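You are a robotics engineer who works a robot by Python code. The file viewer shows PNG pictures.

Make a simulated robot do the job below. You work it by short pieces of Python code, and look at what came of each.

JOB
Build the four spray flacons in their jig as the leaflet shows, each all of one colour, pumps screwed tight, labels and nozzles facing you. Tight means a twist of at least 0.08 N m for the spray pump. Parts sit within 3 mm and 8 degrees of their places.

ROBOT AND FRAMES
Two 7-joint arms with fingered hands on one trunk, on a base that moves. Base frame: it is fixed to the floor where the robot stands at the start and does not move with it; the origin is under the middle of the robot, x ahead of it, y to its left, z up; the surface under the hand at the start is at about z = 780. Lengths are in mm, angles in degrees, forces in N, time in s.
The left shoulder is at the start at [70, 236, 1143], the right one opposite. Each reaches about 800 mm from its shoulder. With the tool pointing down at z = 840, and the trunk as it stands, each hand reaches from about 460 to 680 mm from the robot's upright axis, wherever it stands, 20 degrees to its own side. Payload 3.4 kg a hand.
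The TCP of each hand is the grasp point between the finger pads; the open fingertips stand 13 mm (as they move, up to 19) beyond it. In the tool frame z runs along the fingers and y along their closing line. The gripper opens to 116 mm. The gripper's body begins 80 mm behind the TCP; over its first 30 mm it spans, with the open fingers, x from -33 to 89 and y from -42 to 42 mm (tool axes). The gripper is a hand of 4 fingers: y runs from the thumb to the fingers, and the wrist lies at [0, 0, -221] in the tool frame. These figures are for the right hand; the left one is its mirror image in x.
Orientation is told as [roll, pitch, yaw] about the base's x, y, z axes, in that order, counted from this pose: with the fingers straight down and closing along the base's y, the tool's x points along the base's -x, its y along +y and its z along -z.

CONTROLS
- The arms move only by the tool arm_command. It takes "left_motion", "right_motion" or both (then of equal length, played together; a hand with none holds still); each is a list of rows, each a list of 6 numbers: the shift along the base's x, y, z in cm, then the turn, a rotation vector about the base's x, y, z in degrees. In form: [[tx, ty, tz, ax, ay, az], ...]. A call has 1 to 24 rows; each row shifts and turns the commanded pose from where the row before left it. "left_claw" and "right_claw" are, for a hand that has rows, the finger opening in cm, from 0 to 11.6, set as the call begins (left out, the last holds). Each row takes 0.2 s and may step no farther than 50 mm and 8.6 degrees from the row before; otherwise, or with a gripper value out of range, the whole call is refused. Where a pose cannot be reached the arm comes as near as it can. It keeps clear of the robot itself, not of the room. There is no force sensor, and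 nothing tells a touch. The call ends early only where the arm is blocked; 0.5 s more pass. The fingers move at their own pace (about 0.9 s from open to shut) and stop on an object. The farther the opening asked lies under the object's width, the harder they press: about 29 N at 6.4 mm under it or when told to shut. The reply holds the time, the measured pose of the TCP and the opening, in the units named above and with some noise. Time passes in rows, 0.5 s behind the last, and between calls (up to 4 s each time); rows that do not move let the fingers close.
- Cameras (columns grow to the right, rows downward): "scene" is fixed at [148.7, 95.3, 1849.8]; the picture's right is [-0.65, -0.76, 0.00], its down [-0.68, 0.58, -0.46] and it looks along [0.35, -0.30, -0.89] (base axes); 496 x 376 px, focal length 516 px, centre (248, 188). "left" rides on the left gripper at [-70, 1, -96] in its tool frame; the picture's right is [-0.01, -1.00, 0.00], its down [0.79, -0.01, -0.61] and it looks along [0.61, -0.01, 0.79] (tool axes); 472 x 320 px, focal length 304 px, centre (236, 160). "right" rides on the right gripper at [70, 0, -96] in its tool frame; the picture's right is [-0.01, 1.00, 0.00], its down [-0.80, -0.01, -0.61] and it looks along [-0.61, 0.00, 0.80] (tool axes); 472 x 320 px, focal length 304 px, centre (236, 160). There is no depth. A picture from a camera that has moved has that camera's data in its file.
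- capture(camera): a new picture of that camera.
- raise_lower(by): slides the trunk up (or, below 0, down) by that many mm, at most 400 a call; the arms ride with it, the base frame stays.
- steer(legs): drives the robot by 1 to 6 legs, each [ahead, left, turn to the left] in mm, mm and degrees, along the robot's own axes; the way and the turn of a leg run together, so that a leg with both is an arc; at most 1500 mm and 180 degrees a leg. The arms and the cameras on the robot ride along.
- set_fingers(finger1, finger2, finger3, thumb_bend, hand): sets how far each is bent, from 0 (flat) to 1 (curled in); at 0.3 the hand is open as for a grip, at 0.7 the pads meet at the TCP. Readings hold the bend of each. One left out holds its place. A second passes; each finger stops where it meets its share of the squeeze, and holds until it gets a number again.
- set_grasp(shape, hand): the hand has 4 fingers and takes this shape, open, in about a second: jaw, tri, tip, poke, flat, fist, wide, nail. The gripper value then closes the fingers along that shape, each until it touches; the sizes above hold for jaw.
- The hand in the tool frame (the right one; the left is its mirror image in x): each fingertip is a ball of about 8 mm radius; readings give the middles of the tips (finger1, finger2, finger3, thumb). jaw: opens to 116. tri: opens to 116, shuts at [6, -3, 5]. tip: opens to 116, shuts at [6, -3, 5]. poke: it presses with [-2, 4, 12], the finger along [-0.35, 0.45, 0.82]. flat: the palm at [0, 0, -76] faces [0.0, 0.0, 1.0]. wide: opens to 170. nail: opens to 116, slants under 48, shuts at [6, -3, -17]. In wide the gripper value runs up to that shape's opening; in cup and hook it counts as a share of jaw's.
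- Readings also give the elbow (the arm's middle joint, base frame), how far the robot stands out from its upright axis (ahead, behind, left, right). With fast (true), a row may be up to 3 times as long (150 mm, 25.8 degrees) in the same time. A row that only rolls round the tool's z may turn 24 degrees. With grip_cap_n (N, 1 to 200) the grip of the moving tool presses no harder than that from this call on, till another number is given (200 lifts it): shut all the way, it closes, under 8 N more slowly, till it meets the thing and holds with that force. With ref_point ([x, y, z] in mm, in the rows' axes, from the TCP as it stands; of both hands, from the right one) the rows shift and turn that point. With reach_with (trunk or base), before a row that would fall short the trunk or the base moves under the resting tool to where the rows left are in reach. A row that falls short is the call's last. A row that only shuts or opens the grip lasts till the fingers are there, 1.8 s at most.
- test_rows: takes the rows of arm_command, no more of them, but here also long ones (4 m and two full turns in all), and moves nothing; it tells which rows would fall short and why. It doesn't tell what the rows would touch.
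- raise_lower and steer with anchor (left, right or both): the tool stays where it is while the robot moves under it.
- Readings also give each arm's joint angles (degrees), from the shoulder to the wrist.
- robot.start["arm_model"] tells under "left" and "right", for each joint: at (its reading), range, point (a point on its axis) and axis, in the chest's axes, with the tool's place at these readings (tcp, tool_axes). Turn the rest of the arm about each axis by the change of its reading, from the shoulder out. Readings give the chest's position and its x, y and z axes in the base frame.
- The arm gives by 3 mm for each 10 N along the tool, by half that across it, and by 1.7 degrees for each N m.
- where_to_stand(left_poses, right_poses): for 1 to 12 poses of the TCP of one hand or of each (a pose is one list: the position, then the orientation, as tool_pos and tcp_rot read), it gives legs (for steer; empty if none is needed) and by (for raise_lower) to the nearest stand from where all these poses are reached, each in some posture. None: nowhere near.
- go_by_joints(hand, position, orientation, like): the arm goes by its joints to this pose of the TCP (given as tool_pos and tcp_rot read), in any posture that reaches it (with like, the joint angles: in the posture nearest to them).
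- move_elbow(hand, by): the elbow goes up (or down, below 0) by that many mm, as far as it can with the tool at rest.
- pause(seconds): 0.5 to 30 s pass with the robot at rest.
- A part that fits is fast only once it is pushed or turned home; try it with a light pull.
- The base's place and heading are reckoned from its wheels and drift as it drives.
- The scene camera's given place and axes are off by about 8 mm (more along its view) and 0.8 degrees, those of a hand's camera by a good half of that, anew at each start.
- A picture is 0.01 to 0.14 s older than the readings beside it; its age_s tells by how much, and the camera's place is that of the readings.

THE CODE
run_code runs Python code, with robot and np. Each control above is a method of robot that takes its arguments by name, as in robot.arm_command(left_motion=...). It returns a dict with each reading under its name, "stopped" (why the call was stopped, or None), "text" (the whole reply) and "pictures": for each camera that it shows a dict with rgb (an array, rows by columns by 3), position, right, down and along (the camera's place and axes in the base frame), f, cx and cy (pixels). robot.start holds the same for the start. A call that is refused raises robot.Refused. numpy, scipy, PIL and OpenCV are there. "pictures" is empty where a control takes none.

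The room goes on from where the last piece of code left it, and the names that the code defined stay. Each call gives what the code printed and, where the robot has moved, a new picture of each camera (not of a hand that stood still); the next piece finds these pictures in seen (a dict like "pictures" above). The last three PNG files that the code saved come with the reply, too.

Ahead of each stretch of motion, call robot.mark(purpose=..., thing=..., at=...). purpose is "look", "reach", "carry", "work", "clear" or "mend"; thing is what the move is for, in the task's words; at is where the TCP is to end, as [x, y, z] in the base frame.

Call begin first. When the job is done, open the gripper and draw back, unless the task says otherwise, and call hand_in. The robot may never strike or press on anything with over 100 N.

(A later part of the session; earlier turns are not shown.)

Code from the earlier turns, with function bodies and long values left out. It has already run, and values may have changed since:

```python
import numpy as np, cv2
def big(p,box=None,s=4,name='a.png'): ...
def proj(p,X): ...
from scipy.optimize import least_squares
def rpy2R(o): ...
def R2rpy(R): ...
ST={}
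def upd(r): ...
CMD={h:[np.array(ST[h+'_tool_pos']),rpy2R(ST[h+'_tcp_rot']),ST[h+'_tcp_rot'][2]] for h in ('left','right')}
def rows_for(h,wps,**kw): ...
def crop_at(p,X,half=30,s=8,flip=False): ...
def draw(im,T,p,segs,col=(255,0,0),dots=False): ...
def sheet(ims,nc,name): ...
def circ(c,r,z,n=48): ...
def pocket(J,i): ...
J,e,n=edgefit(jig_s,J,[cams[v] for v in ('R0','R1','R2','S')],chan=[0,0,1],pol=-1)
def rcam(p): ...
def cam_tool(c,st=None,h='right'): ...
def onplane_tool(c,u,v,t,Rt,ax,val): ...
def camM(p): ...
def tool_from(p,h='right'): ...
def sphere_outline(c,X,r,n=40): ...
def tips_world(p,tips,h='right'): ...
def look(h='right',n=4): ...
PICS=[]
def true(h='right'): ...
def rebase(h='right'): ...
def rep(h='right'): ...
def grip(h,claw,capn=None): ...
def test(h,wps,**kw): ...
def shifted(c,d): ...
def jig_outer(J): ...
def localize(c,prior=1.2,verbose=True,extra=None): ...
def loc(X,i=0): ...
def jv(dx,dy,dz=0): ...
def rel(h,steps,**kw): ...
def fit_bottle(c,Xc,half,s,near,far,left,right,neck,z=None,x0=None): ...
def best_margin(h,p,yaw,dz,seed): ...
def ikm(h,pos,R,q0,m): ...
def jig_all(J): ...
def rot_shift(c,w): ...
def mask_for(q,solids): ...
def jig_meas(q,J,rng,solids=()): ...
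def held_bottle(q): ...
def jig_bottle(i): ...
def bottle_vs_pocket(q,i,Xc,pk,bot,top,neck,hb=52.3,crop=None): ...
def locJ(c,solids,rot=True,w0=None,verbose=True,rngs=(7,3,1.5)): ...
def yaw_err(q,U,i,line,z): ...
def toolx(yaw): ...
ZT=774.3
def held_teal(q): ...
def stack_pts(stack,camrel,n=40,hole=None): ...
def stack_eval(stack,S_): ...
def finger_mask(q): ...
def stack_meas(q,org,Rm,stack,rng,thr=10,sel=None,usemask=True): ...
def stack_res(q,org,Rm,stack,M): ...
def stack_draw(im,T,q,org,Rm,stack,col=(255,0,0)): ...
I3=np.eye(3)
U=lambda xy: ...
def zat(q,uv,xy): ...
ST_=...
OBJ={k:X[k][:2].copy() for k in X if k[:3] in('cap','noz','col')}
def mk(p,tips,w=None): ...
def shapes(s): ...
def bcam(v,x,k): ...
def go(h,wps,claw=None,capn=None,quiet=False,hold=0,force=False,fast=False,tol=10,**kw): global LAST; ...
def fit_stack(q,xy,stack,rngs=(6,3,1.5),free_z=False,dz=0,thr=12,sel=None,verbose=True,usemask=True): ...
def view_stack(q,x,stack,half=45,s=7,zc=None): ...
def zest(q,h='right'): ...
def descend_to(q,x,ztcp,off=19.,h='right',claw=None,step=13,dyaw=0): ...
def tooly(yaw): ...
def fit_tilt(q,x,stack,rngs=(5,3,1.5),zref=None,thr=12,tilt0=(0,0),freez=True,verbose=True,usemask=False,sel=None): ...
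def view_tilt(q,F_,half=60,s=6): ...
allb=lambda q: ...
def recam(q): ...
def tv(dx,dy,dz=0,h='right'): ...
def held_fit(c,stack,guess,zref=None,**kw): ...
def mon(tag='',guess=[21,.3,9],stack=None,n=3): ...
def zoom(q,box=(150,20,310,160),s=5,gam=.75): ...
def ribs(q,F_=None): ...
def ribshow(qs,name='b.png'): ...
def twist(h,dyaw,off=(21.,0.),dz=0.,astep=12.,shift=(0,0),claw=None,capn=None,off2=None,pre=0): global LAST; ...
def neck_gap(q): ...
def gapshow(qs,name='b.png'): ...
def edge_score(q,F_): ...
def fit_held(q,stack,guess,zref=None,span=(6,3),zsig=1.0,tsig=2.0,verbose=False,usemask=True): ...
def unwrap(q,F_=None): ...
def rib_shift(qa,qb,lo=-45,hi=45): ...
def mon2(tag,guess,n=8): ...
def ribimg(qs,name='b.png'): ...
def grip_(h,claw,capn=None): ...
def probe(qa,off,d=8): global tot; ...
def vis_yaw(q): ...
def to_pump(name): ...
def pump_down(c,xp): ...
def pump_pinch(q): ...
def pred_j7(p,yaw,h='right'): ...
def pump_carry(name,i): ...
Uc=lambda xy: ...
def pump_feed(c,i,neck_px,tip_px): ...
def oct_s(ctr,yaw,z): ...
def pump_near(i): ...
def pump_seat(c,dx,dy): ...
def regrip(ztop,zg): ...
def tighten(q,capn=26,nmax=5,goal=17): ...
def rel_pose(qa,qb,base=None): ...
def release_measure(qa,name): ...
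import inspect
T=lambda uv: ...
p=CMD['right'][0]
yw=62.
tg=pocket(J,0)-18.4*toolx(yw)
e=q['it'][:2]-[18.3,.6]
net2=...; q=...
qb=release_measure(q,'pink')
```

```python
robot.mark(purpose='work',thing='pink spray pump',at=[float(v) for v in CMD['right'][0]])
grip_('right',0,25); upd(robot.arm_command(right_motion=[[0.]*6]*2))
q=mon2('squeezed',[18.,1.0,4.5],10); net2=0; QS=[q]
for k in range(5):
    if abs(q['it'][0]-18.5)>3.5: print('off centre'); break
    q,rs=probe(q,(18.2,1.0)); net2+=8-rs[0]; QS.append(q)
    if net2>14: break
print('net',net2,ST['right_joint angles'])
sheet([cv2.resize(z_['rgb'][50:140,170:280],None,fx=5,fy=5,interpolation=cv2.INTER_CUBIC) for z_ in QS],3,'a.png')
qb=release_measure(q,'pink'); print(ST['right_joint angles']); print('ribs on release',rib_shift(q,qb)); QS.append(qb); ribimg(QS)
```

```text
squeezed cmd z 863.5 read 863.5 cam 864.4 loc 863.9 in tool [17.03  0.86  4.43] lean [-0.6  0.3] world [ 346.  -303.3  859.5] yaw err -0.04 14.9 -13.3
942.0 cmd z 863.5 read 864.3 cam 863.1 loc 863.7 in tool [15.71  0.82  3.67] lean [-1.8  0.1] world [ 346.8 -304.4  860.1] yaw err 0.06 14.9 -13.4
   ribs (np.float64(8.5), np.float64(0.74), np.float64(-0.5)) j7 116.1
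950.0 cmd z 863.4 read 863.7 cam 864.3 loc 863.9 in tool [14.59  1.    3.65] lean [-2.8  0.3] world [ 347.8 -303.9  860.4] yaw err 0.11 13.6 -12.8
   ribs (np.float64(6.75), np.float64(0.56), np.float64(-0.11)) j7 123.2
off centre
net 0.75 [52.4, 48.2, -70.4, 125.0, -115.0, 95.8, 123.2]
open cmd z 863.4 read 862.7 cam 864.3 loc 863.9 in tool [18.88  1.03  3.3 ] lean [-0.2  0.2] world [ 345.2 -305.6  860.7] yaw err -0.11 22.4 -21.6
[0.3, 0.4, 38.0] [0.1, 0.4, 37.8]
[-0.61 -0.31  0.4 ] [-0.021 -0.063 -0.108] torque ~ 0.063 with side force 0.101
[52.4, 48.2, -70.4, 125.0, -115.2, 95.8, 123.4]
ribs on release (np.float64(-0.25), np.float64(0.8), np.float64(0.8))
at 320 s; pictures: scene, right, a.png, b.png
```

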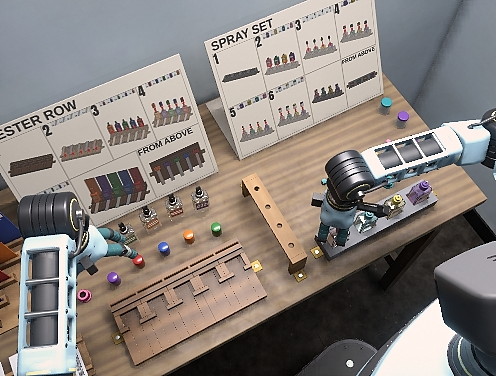

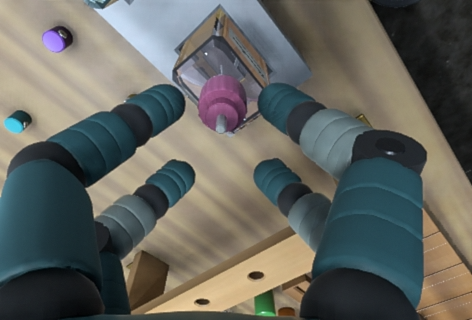

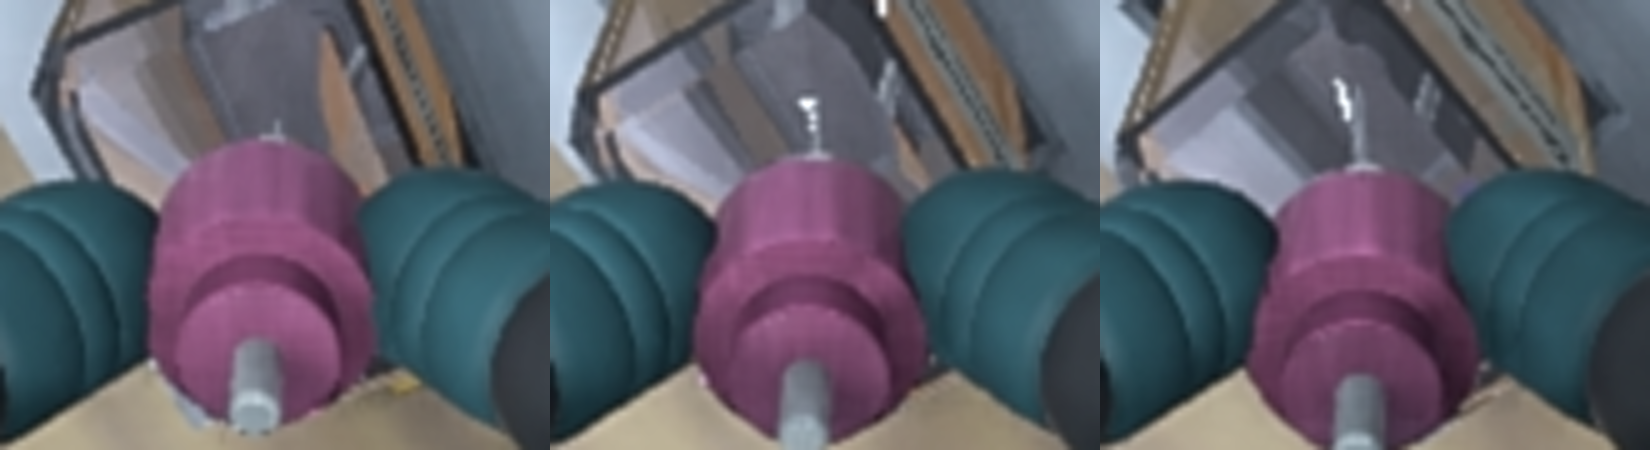

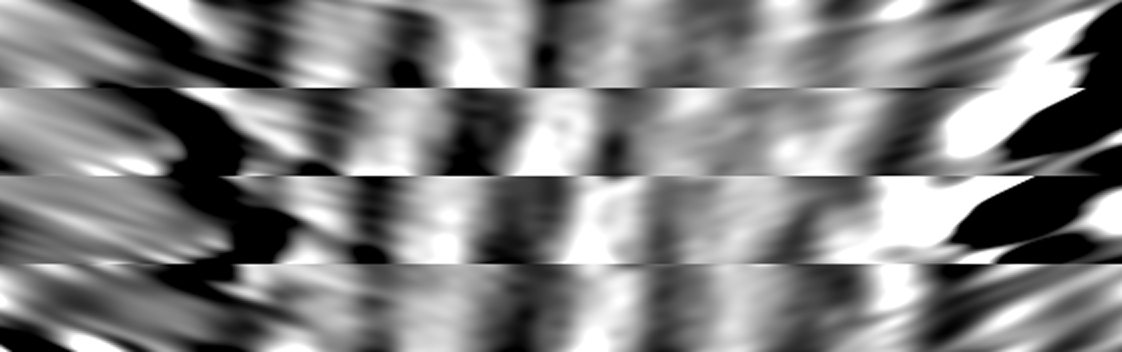

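```python
def yawof(q): return R2rpy(q['Rt'])[2]
prev=None
for k,p_ in enumerate(PICS):
    if 'F' not in p_ or k<55: continue
    it=p_['Rt'].T@(p_['F'][0]-p_['t'])
    if prev is not None and np.linalg.norm(p_['F'][0][:2]-prev['F'][0][:2])<8 and p_['t'][2]<866.5:
        dy=(yawof(p_)-yawof(prev)+180)%360-180
        s=rib_shift(prev,p_) if abs(dy)<20 else None
        print(k,'y',round(p_['F'][0][1]),'dyaw %.1f'%dy,'it',np.round(it,1),'gap %.1f'%(p_['tips'][0][1]-p_['tips'][3][1]-16),None if s is None else (float(s[0]),float(s[1])))
    prev=p_
```

```text
56 y -447 dyaw -0.0 it [18.   0.   5.4] gap 17.4 (1.0, 0.87)
57 y -447 dyaw -44.1 it [18.   0.4  5.1] gap 12.6 None
58 y -447 dyaw -7.9 it [17.9  0.4  4.9] gap 12.6 (0.0, 0.98)
59 y -445 dyaw -90.0 it [18.1  0.5  4.7] gap 12.6 None
60 y -447 dyaw -8.0 it [18.2  0.4  4.4] gap 12.6 (-0.25, 0.85)
61 y -446 dyaw -100.1 it [18.7  0.2  3.7] gap 12.6 None
62 y -447 dyaw -7.8 it [19.6  0.1  3.4] gap 13.3 (7.5, 0.88)
63 y -447 dyaw 0.0 it [20.  -0.   3.5] gap 13.8 (-0.25, 0.98)
64 y -446 dyaw -8.0 it [19.2  0.1  3.5] gap 13.8 (8.5, 0.93)
65 y -446 dyaw -7.8 it [19.2  0.3  3.4] gap 11.7 (4.0, 0.92)
66 y -444 dyaw -8.3 it [19.   0.4  3.4] gap 11.3 (3.25, 0.9)
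67 y -447 dyaw -7.7 it [18.9  0.3  3.5] gap 11.3 (1.25, 0.92)
68 y -445 dyaw -8.0 it [19.   0.1  3.7] gap 11.8 (3.25, 0.91)
69 y -446 dyaw -8.5 it [24.3 -0.4  3.8] gap -8.0 (-10.0, 0.19)
70 y -446 dyaw 0.0 it [19.4 -0.2  3.5] gap 33.3 (-1.5, 0.02)
80 y -302 dyaw 44.0 it [18.   0.5  5. ] gap 13.7 None
82 y -307 dyaw -44.6 it [18.1  0.7  5.1] gap 28.7 None
83 y -305 dyaw 150.6 it [18.   1.7  4.9] gap 12.6 None
84 y -305 dyaw -8.0 it [18.   1.7  4.7] gap 12.6 (0.0, 0.94)
85 y -303 dyaw -7.9 it [18.5  1.8  3.7] gap 12.6 (0.5, 0.93)
86 y -304 dyaw -8.0 it [18.4  1.8  3.8] gap 12.6 (-0.25, 0.96)
87 y -305 dyaw -7.9 it [18.6  1.8  3.8] gap 12.6 (0.5, 0.96)
88 y -305 dyaw -7.9 it [18.9  1.3  2.9] gap 12.6 (3.5, 0.88)
89 y -305 dyaw -0.0 it [18.7  1.7  2.8] gap 12.1 (-3.0, 0.92)
90 y -306 dyaw -8.0 it [18.6  1.6  2.9] gap 12.9 (2.75, 0.93)
91 y -303 dyaw -7.9 it [16.7  1.8  3. ] gap 12.4 (4.25, 0.83)
92 y -305 dyaw -8.3 it [18.4  1.   3.2] gap 13.7 (8.0, 0.81)
93 y -305 dyaw -0.1 it [17.9  1.7  3.6] gap 27.5 (-1.0, 0.87)
94 y -303 dyaw -0.1 it [18.   1.5  4.5] gap 10.6 (5.5, 0.87)
95 y -303 dyaw -7.8 it [17.9  1.4  4.4] gap 10.6 (3.0, 0.97)
96 y -303 dyaw -7.9 it [17.7  1.5  4.3] gap 10.6 (4.5, 0.96)
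97 y -305 dyaw -0.1 it [18.6 -0.6  5.1] gap 30.1 (3.0, 0.87)
115 y -516 dyaw 133.6 it [19.1  1.7  5.1] gap 14.0 None
116 y -515 dyaw -7.8 it [19.   1.6  5.5] gap 14.0 (-0.25, 0.98)
117 y -516 dyaw -8.2 it [19.1  1.   5.6] gap 13.7 (4.25, 0.91)
118 y -516 dyaw -0.0 it [18.9  1.4  5.6] gap 11.1 (-0.5, 0.93)
119 y -516 dyaw -8.1 it [20.3  1.5  5.8] gap 11.1 (8.25, 0.91)
120 y -515 dyaw -7.8 it [20.4  1.5  5.5] gap 11.1 (2.25, 0.93)
121 y -516 dyaw -7.9 it [20.4  1.4  5.6] gap 11.1 (2.0, 0.98)
122 y -516 dyaw -8.1 it [21.1  1.5  5.7] gap 10.1 (0.25, 0.96)
123 y -516 dyaw -7.6 it [21.4  1.3  6.2] gap 10.1 (3.25, 0.95)
124 y -517 dyaw -0.3 it [15.5  0.2  3.9] gap 28.4 (2.0, 0.78)
137 y -376 dyaw -37.6 it [18.2  0.4  5. ] gap 27.5 None
138 y -376 dyaw 133.3 it [18.5 -0.3  4.6] gap 13.7 None
139 y -375 dyaw -7.9 it [18.5 -0.3  4.3] gap 13.7 (-0.5, 0.96)
140 y -376 dyaw -7.9 it [18.6 -0.3  4.5] gap 13.7 (2.25, 0.96)
141 y -376 dyaw -8.0 it [18.9 -0.1  4.6] gap 14.1 (5.5, 0.96)
142 y -376 dyaw 0.2 it [18.7  0.3  4.9] gap 12.2 (-2.75, 0.95)
143 y -372 dyaw -8.3 it [15.6  0.8  4.8] gap 13.1 (3.0, 0.84)
144 y -371 dyaw -7.4 it [13.3  0.4  3.8] gap 11.6 (2.5, 0.76)
145 y -376 dyaw -0.7 it [20.4 -0.2  4.2] gap 29.3 (6.0, 0.29)
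146 y -378 dyaw 0.1 it [22.5  0.3  5.8] gap 11.3 (-1.0, 0.85)
147 y -376 dyaw -0.2 it [19.2  1.   3.6] gap 29.2 (-0.5, 0.89)
148 y -374 dyaw 0.1 it [17.7  2.   4.1] gap 11.5 (2.75, 0.74)
149 y -373 dyaw -8.1 it [17.5  2.   4.1] gap 11.5 (4.25, 0.86)
150 y -374 dyaw -7.8 it [17.4  2.   3.9] gap 12.2 (6.75, 0.9)
151 y -376 dyaw -0.1 it [17.7  0.7  3.6] gap 29.8 (2.5, 0.9)
153 y -304 dyaw 0.0 it [18.2  1.   4.7] gap 29.4 (-3.0, 0.91)
154 y -303 dyaw -0.0 it [17.9  0.8  4.6] gap 11.7 (0.5, 0.93)
155 y -304 dyaw -7.9 it [17.6  0.9  4.6] gap 11.8 (6.75, 0.95)
156 y -304 dyaw -0.1 it [17.8  0.9  4.4] gap 29.0 (0.25, 0.93)
157 y -303 dyaw 0.0 it [17.   0.9  4.4] gap 12.2 (-0.75, 0.87)
158 y -303 dyaw -7.9 it [15.7  0.8  3.7] gap 12.3 (8.5, 0.74)
159 y -304 dyaw -7.9 it [14.6  1.   3.6] gap 10.4 (6.75, 0.56)
160 y -306 dyaw -0.2 it [18.9  1.   3.3] gap 28.0 (-0.25, 0.8)
at 320 s; pictures: none, as the robot has not moved
```

```python
robot.mark(purpose='work',thing='pink spray pump',at=[float(v) for v in CMD['right'][0]])
print(qb['it'])
grip_('right',0,200); upd(robot.arm_command(right_motion=[[0.]*6]*2))
q=mon2('squeezed',[18.9,1.0,3.5],10); print(rib_shift(qb,q)); net2=0; QS=[q]
for k in range(5):
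    if abs(q['it'][0]-18.8)>3.3: print('off centre'); break
    q,rs=probe(q,(18.9,1.0)); net2+=8-rs[0]; QS.append(q)
    if net2>9: break
print('net',net2,ST['right_joint angles'])
sheet([cv2.resize(z_['rgb'][50:140,170:280],None,fx=5,fy=5,interpolation=cv2.INTER_CUBIC) for z_ in QS],3,'a.png')
qb=release_measure(q,'pink'); print(ST['right_joint angles']); print('ribs on release',rib_shift(q,qb)); QS.append(qb); ribimg(QS)
```

```text
[18.9  1.   3.3]
squeezed cmd z 863.4 read 862.2 cam 863.8 loc 863.3 in tool [17.82 -0.11  3.26] lean [-0.9 -0.6] world [ 346.5 -307.   860.1] yaw err -0.15 15.0 -13.6
(np.float64(5.5), np.float64(0.76), np.float64(-0.05))
958.0 cmd z 863.4 read 863.0 cam 863.7 loc 863.6 in tool [17.89 -0.    3.18] lean [-1.  -1.4] world [ 345.5 -307.   860.5] yaw err -0.05 15.0 -13.6
   ribs (np.float64(4.25), np.float64(0.96), np.float64(0.18)) j7 131.0
966.0 cmd z 863.3 read 863.2 cam 863.6 loc 863.1 in tool [17.63  0.14  3.25] lean [-0.9 -0.5] world [ 346.1 -306.4  859.9] yaw err 0.13 15.0 -14.3
   ribs (np.float64(5.5), np.float64(0.91), np.float64(-0.07)) j7 138.6
974.0 cmd z 863.2 read 862.3 cam 863.7 loc 863.0 in tool [17.52  0.18  3.36] lean [-0.6 -0.2] world [ 346.3 -306.5  859.8] yaw err 0.49 15.0 -14.3
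   ribs (np.float64(2.5), np.float64(0.98), np.float64(0.68)) j7 145.4
net 11.75 [51.6, 49.2, -69.0, 124.9, -114.9, 95.9, 145.4]
open cmd z 863.2 read 862.5 cam 862.3 loc 862.2 in tool [19.17  1.54  3.12] lean [-0.6 -0.1] world [ 345.4 -306.2  859.2] yaw err 0.14 25.2 -21.8
[0.0, 0.4, 14.4] [0.1, 0.2, 14.1]
[-0.72 -0.93  0.55] [-0.124 -0.145 -0.307] torque ~ 0.181 with side force 0.293
[51.6, 49.3, -69.0, 124.9, -115.1, 95.9, 145.7]
ribs on release (np.float64(0.0), np.float64(0.8), np.float64(0.8))
at 325 s; pictures: scene, right, a.png, b.png
```

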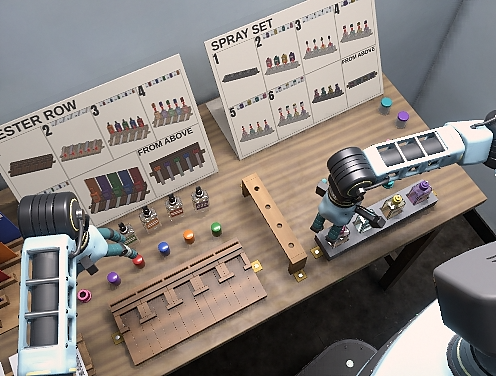

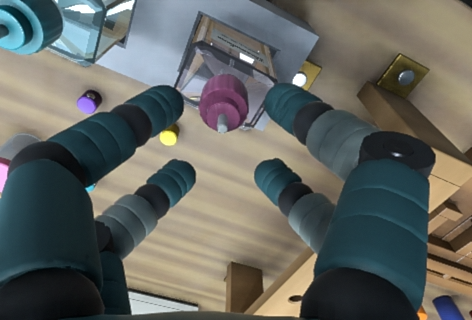

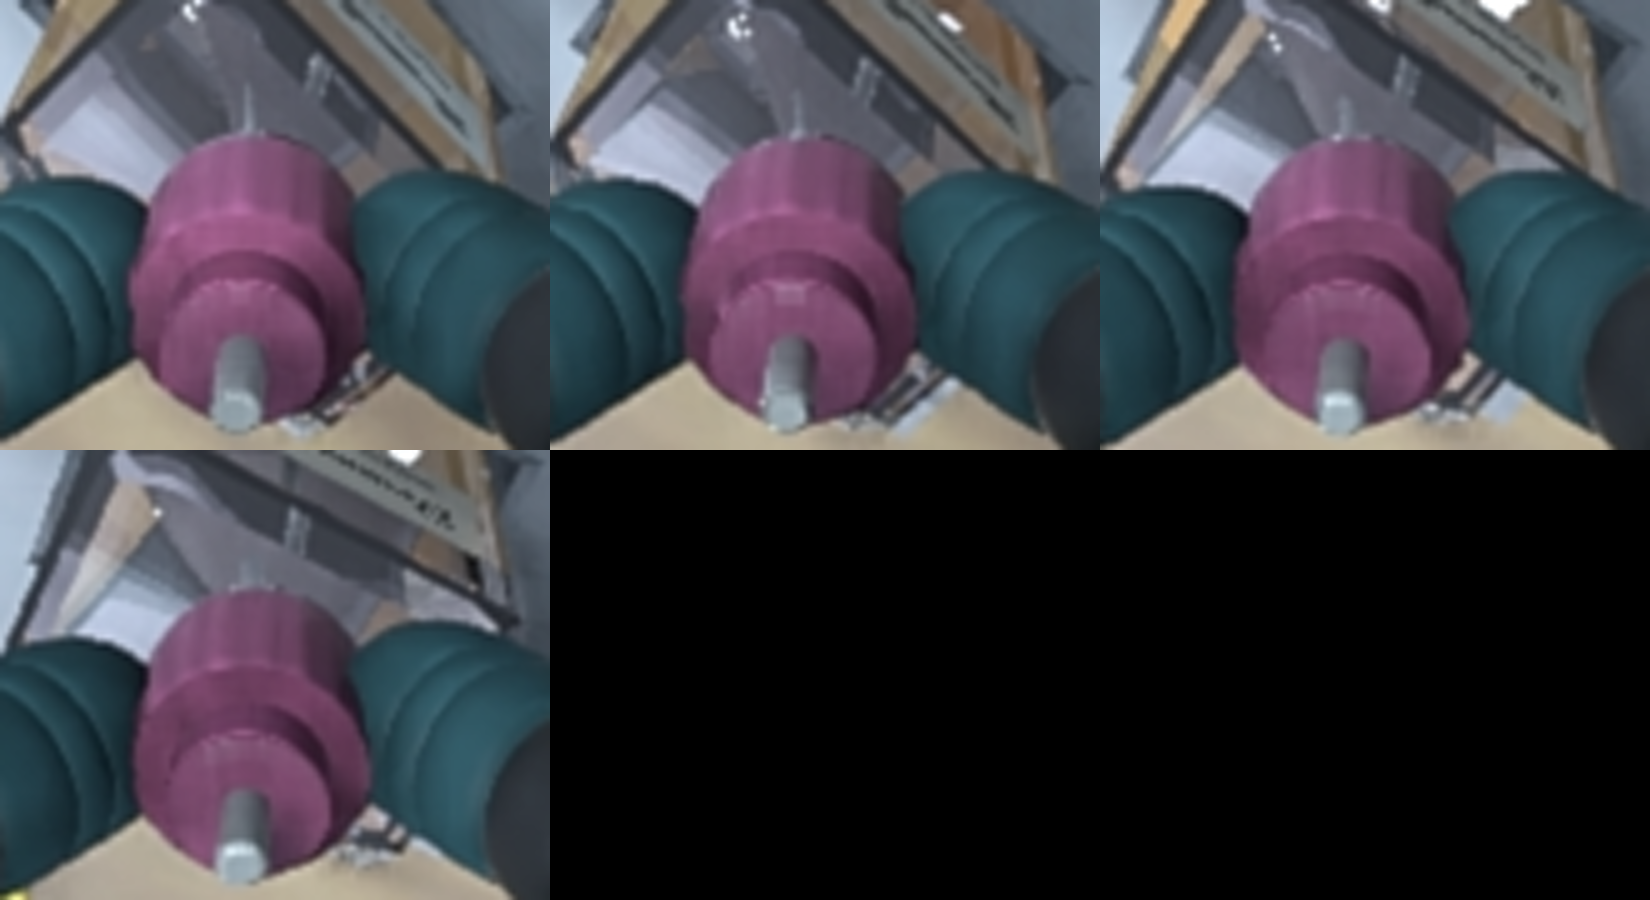

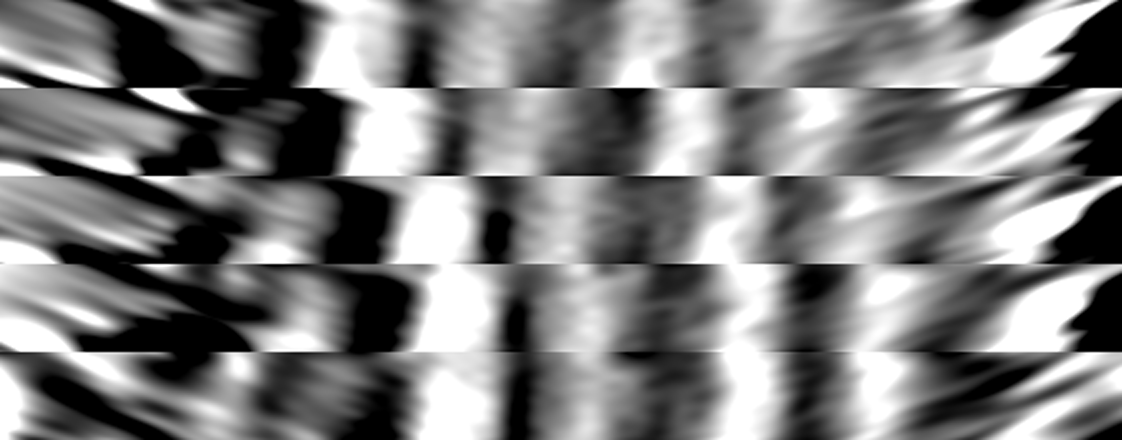

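```python
for nm,uv in dict(tipL=(165,103),j1L=(126,121),j2L=(48,165),tipR=(284,101),j1R=(304,118),j2R=(385,160)).items():
    print(nm,onplane_tool(qb,*uv,qb['t'],qb['Rt'],0,19))
for nm,uv in dict(tipL=(181,174),j1L=(158,195),j2L=(112,232),tipR=(270,173),j1R=(285,195),j2R=(322,228)).items():
    print('far',nm,onplane_tool(qb,*uv,qb['t'],qb['Rt'],0,-19))
big(qb['rgb'],None,3,'a.png')
# which stored pictures show each collar
for nm in ('col_teal','col_yel','col_pur'):
    L=[]
    for k,p_ in enumerate(PICS):
        if 'ql' not in p_: continue
        uv=proj(p_['ql'],np.array([[*OBJ[nm],785.]]))[0]; d=np.linalg.norm(p_['position']-[*OBJ[nm],785])
        if 22<uv[0]<450 and 22<uv[1]<298 and (np.r_[OBJ[nm],785]-p_['position'])@p_['along']>0:
            fm=finger_mask(p_); u,v=uv.astype(int)
            if fm[v-20:v+20,u-20:u+20].mean()<.15*fm.max(): L.append((k,u,v,int(d)))
    print(nm,L)
```

```text
tipL [ 19.  -21.5  10.5]
j1L [ 19.  -32.7  -3.3]
j2L [ 19.  -48.  -28.5]
tipR [19.  25.  10.9]
j1R [19.  30.4 -2.7]
j2R [ 19.   49.3 -27.7]
far tipL [-19.  -20.3  13. ]
far j1L [-19.  -28.2  -1.2]
far j2L [-19.  -41.7 -21.5]
far tipR [-19.   21.6  13.1]
far j1R [-19.   26.8  -1.9]
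far j2R [-19.   38.7 -20.3]
col_teal [(50, np.int64(79), np.int64(43), 206), (58, np.int64(349), np.int64(85), 208), (61, np.int64(81), np.int64(44), 204), (62, np.int64(88), np.int64(63), 206), (63, np.int64(88), np.int64(63), 206), (64, np.int64(97), np.int64(81), 209), (65, np.int64(106), np.int64(98), 211), (107, np.int64(342), np.int64(28), 215), (108, np.int64(349), np.int64(35), 201), (111, np.int64(355), np.int64(48), 202), (114, np.int64(355), np.int64(52), 199), (124, np.int64(245), np.int64(156), 216)]
col_yel [(119, np.int64(41), np.int64(34), 212), (120, np.int64(50), np.int64(62), 215), (121, np.int64(63), np.int64(85), 220), (122, np.int64(77), np.int64(104), 223)]
col_pur [(37, np.int64(243), np.int64(256), 321), (38, np.int64(244), np.int64(257), 319), (43, np.int64(237), np.int64(264), 318), (44, np.int64(237), np.int64(264), 321), (55, np.int64(233), np.int64(264), 319), (56, np.int64(232), np.int64(265), 318), (110, np.int64(215), np.int64(230), 280), (113, np.int64(213), np.int64(230), 281), (134, np.int64(139), np.int64(283), 368), (137, np.int64(137), np.int64(287), 368)]
at 325 s; pictures: a.png
```

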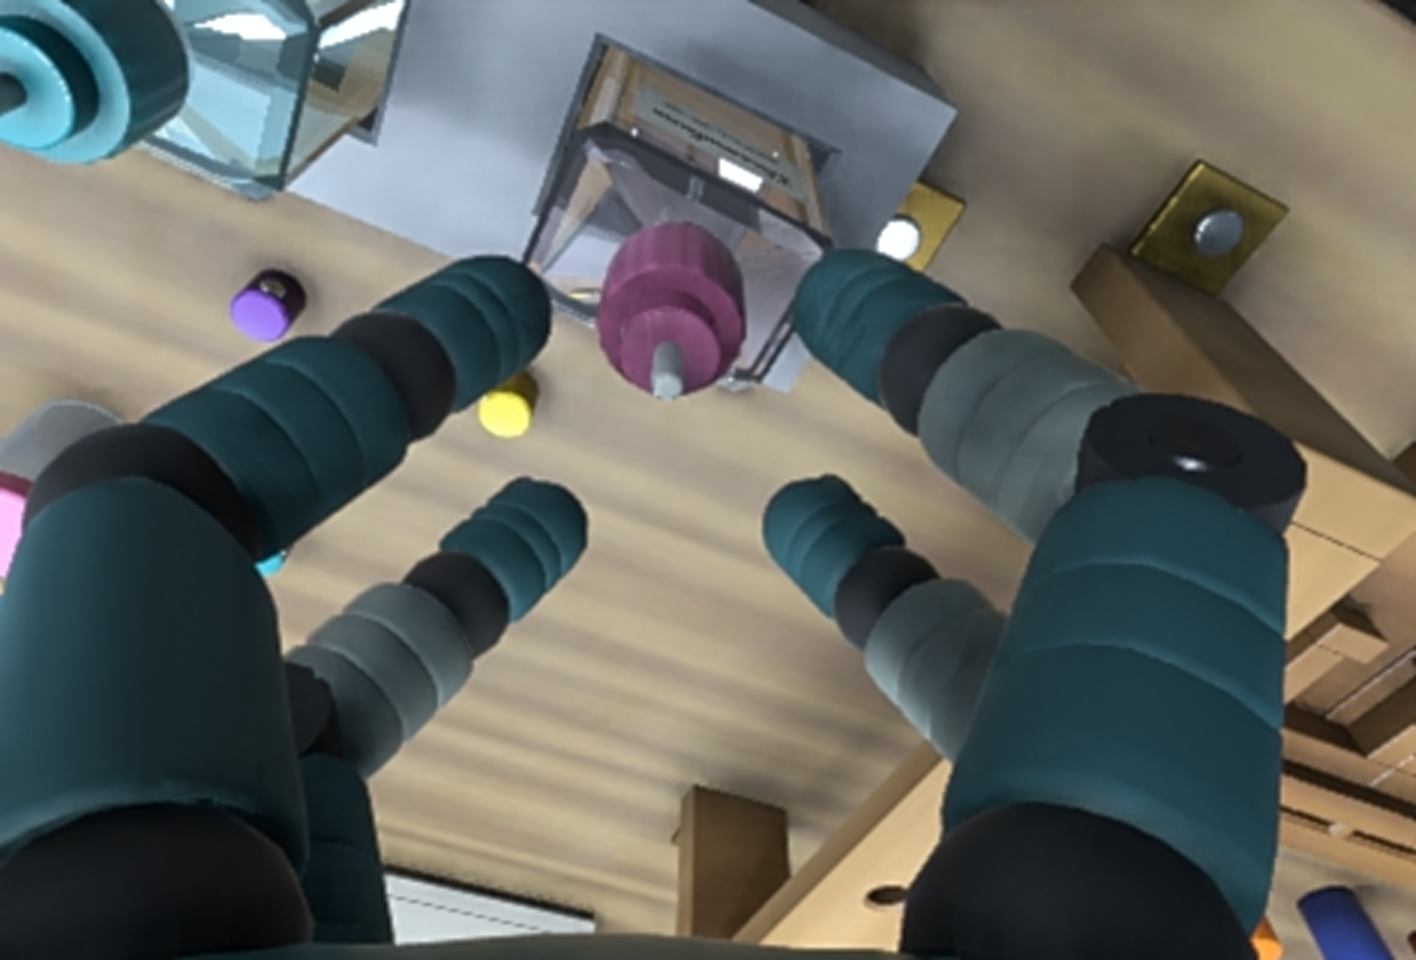

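```python
ims=[]
for nm,ks in (('col_teal',(58,65,107,108,124)),('col_yel',(119,122)),('col_pur',(110,134,43))):
    for k in ks:
        q_=PICS[k]['ql']; im,T=crop_at(q_,np.r_[OBJ[nm],784],28,7); stack_draw(im,T,q_,np.r_[OBJ[nm],0],I3,ST_['col']); ims.append(im)
sheet(ims,5,'a.png')
import os; print([f for f in os.listdir('.') if f.endswith('png')][:80])
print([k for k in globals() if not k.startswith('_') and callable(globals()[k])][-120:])
```

```text
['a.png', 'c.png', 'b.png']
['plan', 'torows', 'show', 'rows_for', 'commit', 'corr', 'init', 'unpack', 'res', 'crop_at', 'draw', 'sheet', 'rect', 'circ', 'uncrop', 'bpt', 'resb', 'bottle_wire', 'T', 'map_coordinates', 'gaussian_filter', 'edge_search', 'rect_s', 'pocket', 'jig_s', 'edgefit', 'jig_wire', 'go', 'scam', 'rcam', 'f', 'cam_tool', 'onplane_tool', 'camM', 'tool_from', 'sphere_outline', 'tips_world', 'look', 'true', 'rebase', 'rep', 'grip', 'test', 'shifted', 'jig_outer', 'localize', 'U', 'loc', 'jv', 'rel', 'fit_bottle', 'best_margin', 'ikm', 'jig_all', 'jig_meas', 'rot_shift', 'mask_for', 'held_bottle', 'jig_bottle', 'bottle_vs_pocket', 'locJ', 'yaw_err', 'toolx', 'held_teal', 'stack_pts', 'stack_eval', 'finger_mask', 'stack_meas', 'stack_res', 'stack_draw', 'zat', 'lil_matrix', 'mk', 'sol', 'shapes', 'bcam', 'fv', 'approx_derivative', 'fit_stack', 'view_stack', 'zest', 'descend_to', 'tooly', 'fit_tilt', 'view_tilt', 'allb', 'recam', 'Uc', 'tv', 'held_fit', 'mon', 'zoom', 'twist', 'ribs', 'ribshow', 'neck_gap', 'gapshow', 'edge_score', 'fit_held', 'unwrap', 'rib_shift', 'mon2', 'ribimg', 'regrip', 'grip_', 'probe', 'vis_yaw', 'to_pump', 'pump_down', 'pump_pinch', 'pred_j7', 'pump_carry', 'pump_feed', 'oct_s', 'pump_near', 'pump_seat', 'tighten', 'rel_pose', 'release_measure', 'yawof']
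at 325 s; pictures: a.png
```

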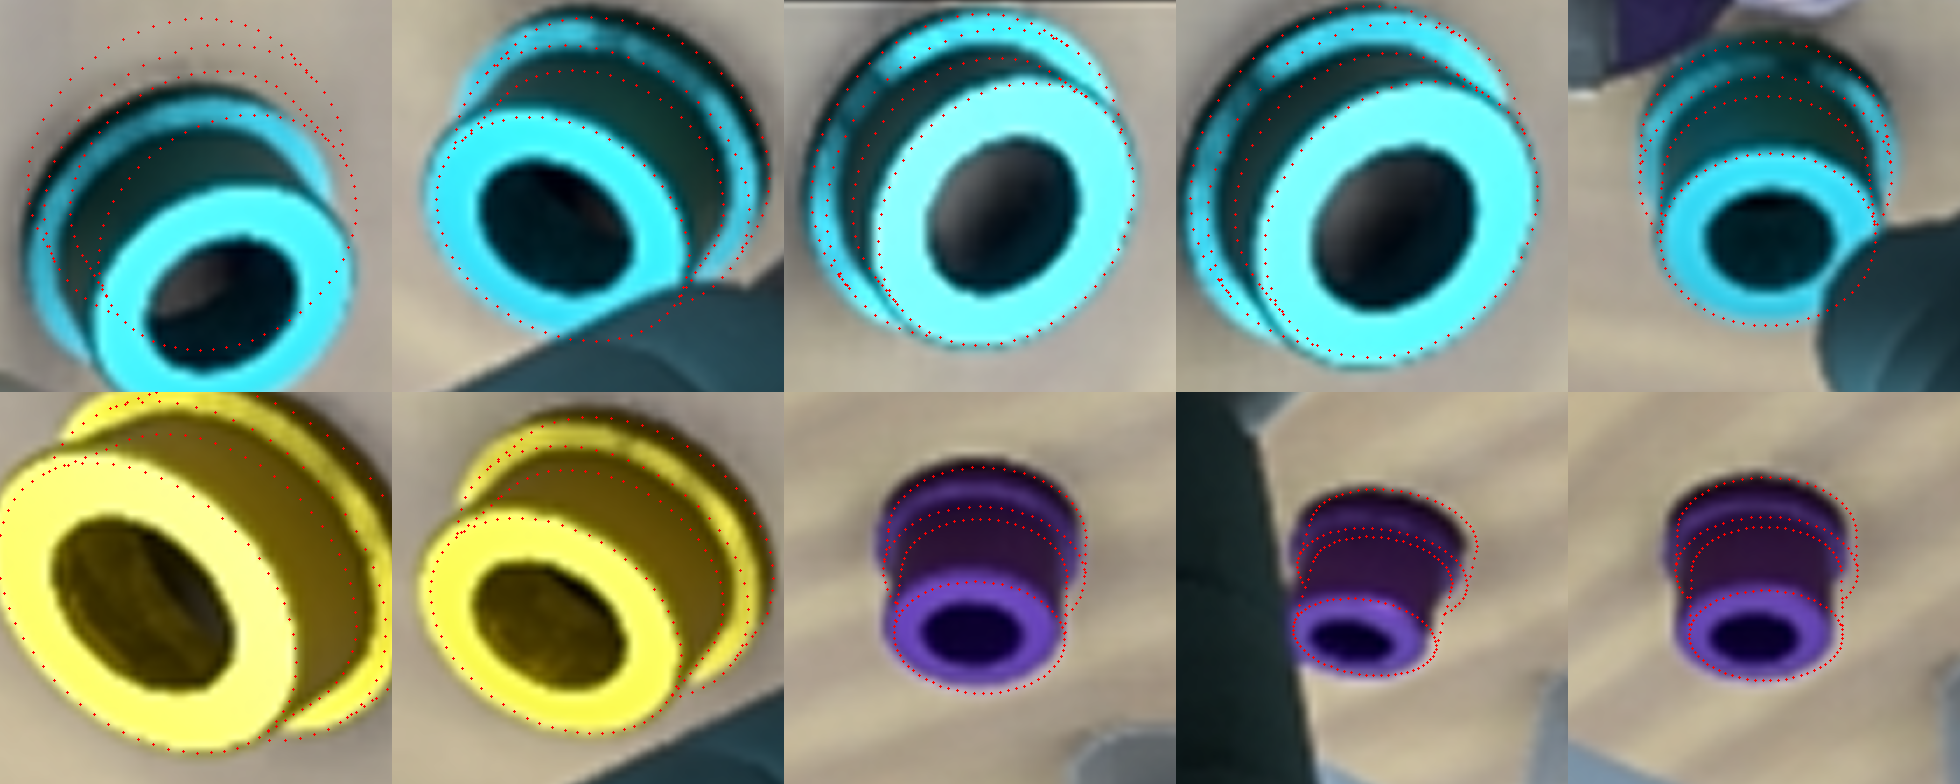

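```python
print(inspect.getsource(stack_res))
views=[('col_teal',k) for k in (65,107,108,111,124)]+[('col_yel',k) for k in (120,121,122)]+[('col_pur',k) for k in (110,43)]
def colst(s): return [(s[0],ZT,ZT+s[1]),(s[2],ZT+s[1],ZT+s[3])]
s=np.array([13.1,3.5,11.1,17.]); xs=np.array([OBJ[n] for n,k in views],float)
for i,(n,k) in enumerate(views): xs[i]=fit_stack(PICS[k]['ql'],xs[i],colst(s),rngs=(3,2),verbose=False)[:2]
for rng in (2,1.5,1.2):
    Ms=[stack_meas(PICS[k]['ql'],np.r_[xs[i],0],I3,colst(s),rng,thr=9) for i,(n,k) in enumerate(views)]
    f=lambda y:np.concatenate([stack_res(PICS[k]['ql'],np.r_[y[4+2*i:6+2*i],0],I3,colst(y[:4]),Ms[i])/.4 for i,(n,k) in enumerate(views)])
    o=least_squares(f,np.r_[s,xs.ravel()],loss='cauchy'); s=o.x[:4]; xs=o.x[4:].reshape(-1,2); print(s.round(2),np.median(np.abs(o.fun))*.4)
print(xs); ST_['col']=colst(s)
ims=[]
for i,(n,k) in enumerate(views):
    q_=PICS[k]['ql']; im,T=crop_at(q_,np.r_[xs[i],784],28,7); stack_draw(im,T,q_,np.r_[xs[i],0],I3,ST_['col']); draw(im,T,q_,[circ(xs[i],6.3,ZT+s[3])],dots=True); ims.append(im)
sheet(ims,5,'a.png')
sc=robot.capture(camera='scene'); print(type(sc), [ (k,np.round(p_['position'])) for k,p_ in enumerate(PICS[:12])])
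```

```text
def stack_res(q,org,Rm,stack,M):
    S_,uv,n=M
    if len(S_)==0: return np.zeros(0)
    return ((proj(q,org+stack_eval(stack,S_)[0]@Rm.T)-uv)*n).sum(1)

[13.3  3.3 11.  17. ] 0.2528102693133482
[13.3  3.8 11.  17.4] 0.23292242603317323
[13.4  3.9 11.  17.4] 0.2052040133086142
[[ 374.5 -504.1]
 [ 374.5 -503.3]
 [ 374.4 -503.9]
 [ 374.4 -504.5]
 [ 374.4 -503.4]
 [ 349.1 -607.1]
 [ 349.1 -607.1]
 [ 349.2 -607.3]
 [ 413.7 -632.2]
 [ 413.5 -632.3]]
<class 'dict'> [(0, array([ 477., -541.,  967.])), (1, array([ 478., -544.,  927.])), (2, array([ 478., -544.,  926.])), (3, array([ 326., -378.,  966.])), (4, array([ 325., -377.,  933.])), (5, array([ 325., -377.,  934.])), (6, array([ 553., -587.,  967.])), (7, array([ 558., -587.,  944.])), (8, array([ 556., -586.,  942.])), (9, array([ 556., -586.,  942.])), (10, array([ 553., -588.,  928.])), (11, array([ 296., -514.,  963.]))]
at 325 s; pictures: a.png
```

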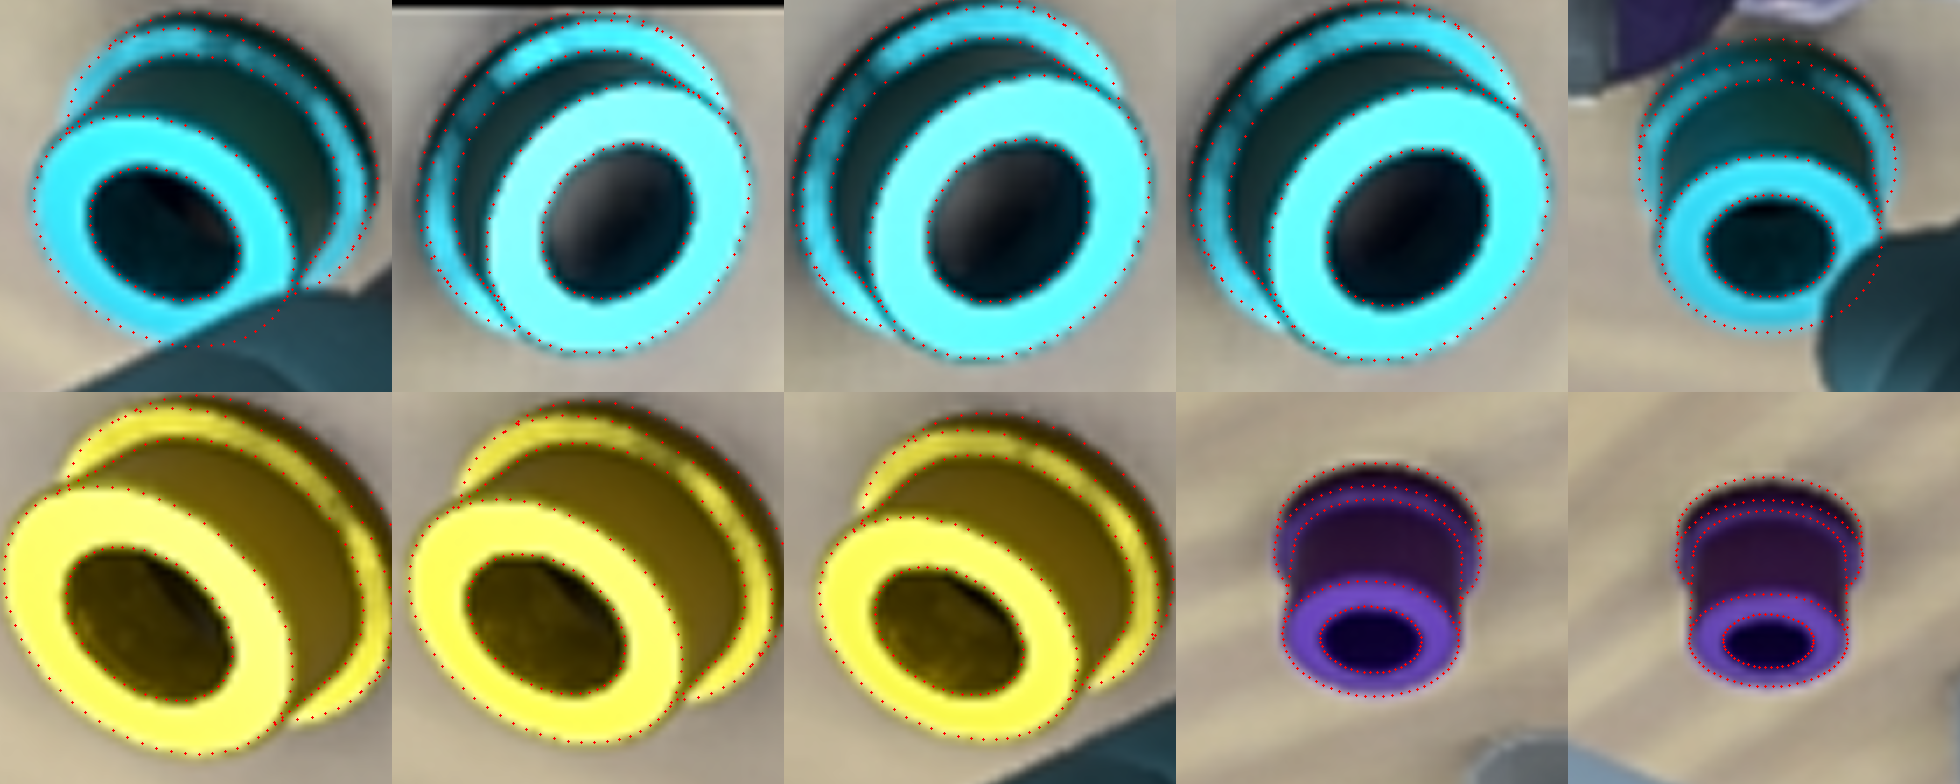

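```python
OBJ['col_teal']=np.array([374.4,-503.8]);OBJ['col_yel']=np.array([349.1,-607.1]);OBJ['col_pur']=np.array([413.6,-632.2])
for k in [k for k in OBJ if k.startswith('pump')]: OBJ.pop(k)
TOP=[872.3]*4
def hand_spheres(w,h='right'):
    ty=w/2+8; S=[]
    for x in (19,-19):
        for sg in (1,-1):
            ch=[(ty,11.5,8),(ty+8.5-.1*(ty-22),-3,8.5),(47+.45*(ty-22),-28,11.5),(36,-66,13)]
            for a,b in zip(ch[:-1],ch[1:]):
                for f_ in np.linspace(0,1,5): 
                    y,z,r=np.array(a)*(1-f_)+np.array(b)*f_; S.append((x,sg*y,z,r))
    m=1 if h=='right' else -1
    for x in np.arange(-27,28,9):
        for y in np.arange(-36,37,9): S.append((x,y,-79.5,6))
    for x in np.arange(36,84,7.8):
        for y in np.arange(-20,21,8): S.append((m*x,y,-79.5,6))
    return np.array(S)
def sd_box(P,c,yaw,lx,ly,top):
    a=np.radians(yaw); d=P[:,:2]-c; u=np.abs(d@[np.cos(a),np.sin(a)])-lx/2; v=np.abs(d@[-np.sin(a),np.cos(a)])-ly/2; Q=np.c_[u,v,P[:,2]-top]
    return np.linalg.norm(np.maximum(Q,0),axis=1)+np.minimum(Q.max(1),0)
def sd_cyl(P,c,r,top):
    Q=np.c_[np.linalg.norm(P[:,:2]-c,axis=1)-r,P[:,2]-top]; return np.linalg.norm(np.maximum(Q,0),axis=1)+np.minimum(Q.max(1),0)
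def clearance(xy,z,yaw,w,skip=(),h='right'):
    S=hand_spheres(w,h); P=np.r_[xy,z]+S[:,:3]@rpy2R([0,0,yaw]).T; D={}
    D['jig']=sd_box(P,J[:2],J[2],J[6],J[5],J[3])
    for i in range(4):
        D['b%d'%i]=sd_box(P,pocket(J,i),J[2],27.4,39.2,841.3); D['p%d'%i]=np.minimum(sd_cyl(P,pocket(J,i),13.3,min(TOP[i],884) if TOP[i]>882 else 861),sd_cyl(P,pocket(J,i),6,TOP[i]))
    for k,c_ in OBJ.items():
        r,t={'cap':(13.3,809.3),'col':(13.3,791.7),'noz':(5.9,785.4)}[k[:3]]; D[k]=sd_cyl(P,c_,r,t)
    D['rack']=sd_box(P,np.array([459,-220.5]),-11.4,230,34,847.6)
    a=np.array([640.8,-275.6]); b=np.array([560.6,-683.4]); e=(b-a)/np.linalg.norm(b-a); n=np.array([e[1],-e[0]]); n*=-np.sign(n[0])
    D['leaf']=(P[:,:2]-a)@n*np.cos(np.radians(20))+(P[:,2]-ZT)*np.sin(np.radians(20))
    R_={k:(v-S[:,3]).min() for k,v in D.items() if k not in skip}; k=min(R_,key=R_.get); return R_[k],k
print(rpy2R([0,0,0]).round(2))
for nm,w in (('col_teal',32),('col_yel',32),('col_pur',32)):
    out=[]
    for yaw in range(-60,300,15):
        tg=OBJ[nm]-18.8*toolx(yaw); c1=min(clearance(tg,797.5,yaw,w,(nm,)),clearance(tg,797.5,yaw,12,(nm,)))
        out.append('%d:%.0f(%s)'%(yaw,c1[0],c1[1]))
    print(nm,' '.join(out))
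print(CMD['right'][2],ST['right_joint angles'])
```

```text
[[-1.  0.  0.]
 [ 0.  1.  0.]
 [ 0.  0. -1.]]
col_teal -60:-9(cap_yel) -45:-9(cap_yel) -30:-0(cap_yel) -15:1(p3) 0:-1(p3) 15:-1(cap_yel) 30:-10(cap_yel) 45:-7(cap_yel) 60:-5(jig) 75:-6(jig) 90:-12(b2) 105:-14(jig) 120:-16(jig) 135:-17(jig) 150:-15(jig) 165:-10(jig) 180:-14(jig) 195:-17(jig) 210:-17(jig) 225:-15(jig) 240:-15(b3) 255:-7(b3) 270:-5(jig) 285:-3(jig)
col_yel -60:1(col_pur) -45:4(col_pur) -30:10(col_pur) -15:10(col_pur) 0:5(col_pur) 15:1(col_pur) 30:4(col_pur) 45:12(col_pur) 60:2(jig) 75:-4(jig) 90:4(jig) 105:9(jig) 120:12(jig) 135:6(jig) 150:-0(jig) 165:-3(jig) 180:5(jig) 195:10(jig) 210:8(jig) 225:14(jig) 240:16(col_pur) 255:16(col_pur) 270:14(col_pur) 285:5(col_pur)
col_pur -60:-12(cap_pur) -45:-6(cap_pur) -30:0(cap_pur) -15:3(cap_pur) 0:-3(cap_pur) 15:-10(cap_pur) 30:-12(cap_pur) 45:-4(cap_pur) 60:-0(cap_pur) 75:-2(cap_pur) 90:1(noz_pink) 105:5(col_yel) 120:1(col_yel) 135:4(col_yel) 150:10(col_yel) 165:10(col_yel) 180:5(col_yel) 195:1(col_yel) 210:4(col_yel) 225:7(cap_pur) 240:-1(cap_pur) 255:-2(cap_pur) 270:2(cap_pur) 285:-8(cap_pur)
14.0 [51.6, 49.3, -69.0, 124.9, -115.1, 95.9, 145.7]
at 325 s; pictures: none, as the robot has not moved
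```

```python
def path_clear(h,wps,w,skip=(),**kw):
    rows,sm=rows_for(h,wps,**kw); pts=np.vstack([np.r_[CMD[h][0],CMD[h][2]],sm]); best=(1e9,)
    for a,b in zip(pts[:-1],pts[1:]):
        for f_ in (.33,.66,1):
            p=a+(b-a)*f_; c_=clearance(p[:2],p[2],p[3],w,skip,h)
            if c_[0]<best[0]: best=(round(c_[0],1),c_[1],np.round(p))
    return best
print([(y,round(clearance(OBJ['col_teal']-18.8*toolx(y),797.5,y,32,('col_teal',))[0],1),round(clearance(OBJ['col_teal']-18.8*toolx(y),797.5,y,22,('col_teal',))[0],1)) for y in range(-26,-8,2)])
def to_part(name,yaw,w,zh,thing,zg,via=None,ztr=902,h='right',check=True):
    tg=OBJ[name]-18.8*toolx(yaw)*(1 if h=='right' else -1); p=CMD[h][0]; y0=CMD[h][2]
    robot.mark(purpose='reach',thing=thing,at=[*map(float,tg),zg])
    wp=[(p[0],p[1],ztr,y0,25)] if p[2]<ztr-3 else []
    wp+=via or []
    wp+=[(tg[0],tg[1],ztr-6,yaw,45),(tg[0],tg[1],zh,yaw,30)]
    pc=path_clear(h,wp,w,(name,),astep=17,rad=14); print('clear',pc)
    if check and pc[0]<1.5: raise RuntimeError('too near')
    go(h,wp,fast=True,astep=17,rad=14,claw=w,capn=11,quiet=True); print(ST[h+'_tool_pos'],CMD[h][0],ST[h+'_joint angles'],ST[h+'_elbow'])
    c=look(h,n=6); st=ST_[name[:3]]; xp=fit_stack(c,OBJ[name],st,rngs=(5,3,1.5)); sheet([view_stack(c,xp,st)],1,'a.png'); return c,xp
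print(pred_j7([392,-510,800],-20))
c,xp=to_part('col_teal',-20,32,830,'teal collar',797.5)
```

```text
[(-26, np.float64(2.5), np.float64(2.0)), (-24, np.float64(3.6), np.float64(2.7)), (-22, np.float64(4.9), np.float64(3.6)), (-20, np.float64(5.3), np.float64(4.5)), (-18, np.float64(3.3), np.float64(3.3)), (-16, np.float64(1.5), np.float64(1.5)), (-14, np.float64(0.1), np.float64(0.1)), (-12, np.float64(-0.9), np.float64(-0.9)), (-10, np.float64(-1.3), np.float64(-1.3))]
143.49855127200814
clear (np.float64(0.2), 'p0', array([ 365., -304.,  871.,   14.]))
Traceback (most recent call last):
  File "code131", line 20, in <module>
    c,xp=to_part('col_teal',-20,32,830,'teal collar',797.5)
         ~~~~~~~^^^^^^^^^^^^^^^^^^^^^^^^^^^^^^^^^^^^^^^^^^^
  File "code131", line 16, in to_part
    if check and pc[0]<1.5: raise RuntimeError('too near')
                            ^^^^^^^^^^^^^^^^^^^^^^^^^^^^^^
RuntimeError: too near
at 325 s; pictures: none, as the robot has not moved
```

```python
src=inspect.getsource(clearance).replace("sd_cyl(P,pocket(J,i),13.3,min(TOP[i],884) if TOP[i]>882 else 861)","sd_cyl(P,pocket(J,i),*BODY[i])")
BODY=[(9.2,860.)]*4
exec(src)
c,xp=to_part('col_teal',-20,32,830,'teal collar',797.5)
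```

```text
clear (np.float64(4.3), 'p0', array([ 365., -304.,  871.,   14.]))
[390.6, -511.6, 829.1] [ 392.1 -510.2  830. ] [39.9, 79.3, -59.9, 114.0, -105.9, 75.7, 144.7] [129.6, -654.0, 1132.5]
fit [ 376.39 -503.28    0.  ] 102 0.38 in tool [16.54 -0.08 52.5 ]
at 328 s; pictures: scene, right, a.png
```

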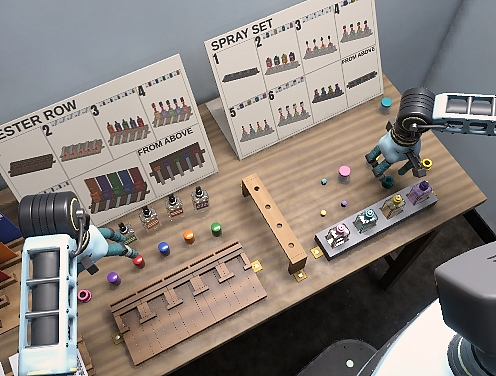

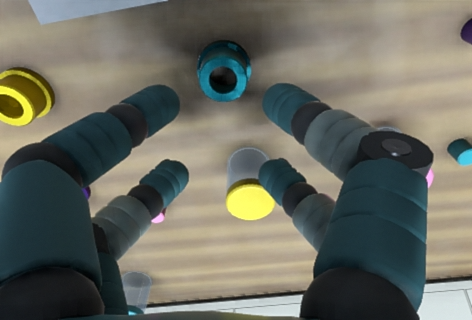

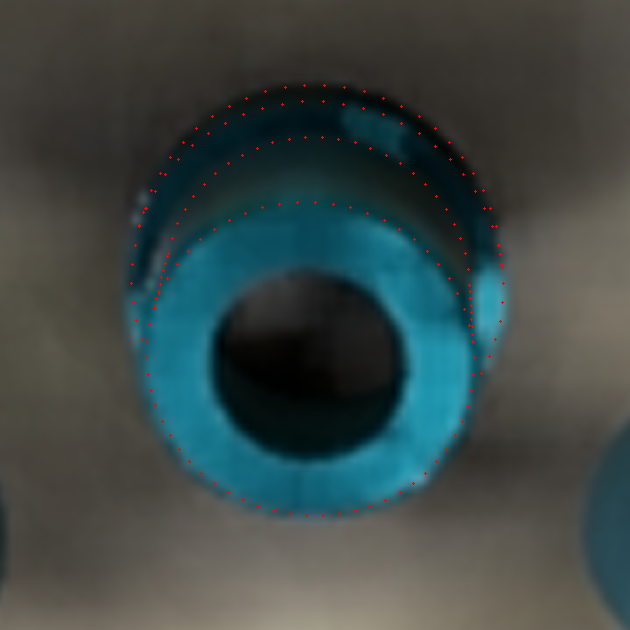

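```python
CT=ST_['col'][1][2]; ST_['col']=ST_['col'][:2]+[(6.3,CT-.01,CT)]
def fit_in(q,kind,guess,zsig=2.,tsig=2.,span=(5,3),verbose=True):
    st=ST_[kind]; q['F']=fit_held(q,st,guess,zref=st[-1][2] if kind!='pump' else None,zsig=zsig,tsig=tsig,span=span,verbose=verbose); q['it']=q['Rt'].T@(q['F'][0]-q['t']); return q['it']
def view_in(q,x0=150,y0=0,w=160,s=5):
    im=cv2.resize(q['rgb'][y0:y0+w,x0:x0+w],None,fx=s,fy=s,interpolation=cv2.INTER_CUBIC); T=lambda uv:(np.asarray(uv)-[x0,y0])*s+(s-1)/2
    if 'F' in q: stack_draw(im,T,q,*q['F'])
    return im,T
it=fit_in(c,'col',[16.5,0,zest(c)-CT],zsig=3,tsig=.3); print(zest(c)-CT)
dz=-((it[2]+zest(c)-CT)/2-6.2)
rel('right',[(tv(it[0]-18.9,it[1]-.4,-6),0,10),(tv(0,0,dz+6),0,13)],rad=3,quiet=True)
q=look(n=6); it=fit_in(q,'col',[18.9,.4,6.2],tsig=.3); print(ST['right_tool_pos'],q['t'],CMD['right'][0]); sheet([view_in(q)[0]],1,'a.png')
```

```text
in tool [18.03  0.03 34.95] lean [0.  0.2] world [ 375.  -502.7  795.8] 200 0.26
38.20226977375444
in tool [20.17  0.26  3.94] lean [2.2 0.8] world [ 374.  -503.   794.3] 199 0.23
[392.6, -511.1, 799.2] [ 392.9 -510.2  798.2] [ 392.8 -510.9  799.6]
at 329 s; pictures: scene, right, a.png
```

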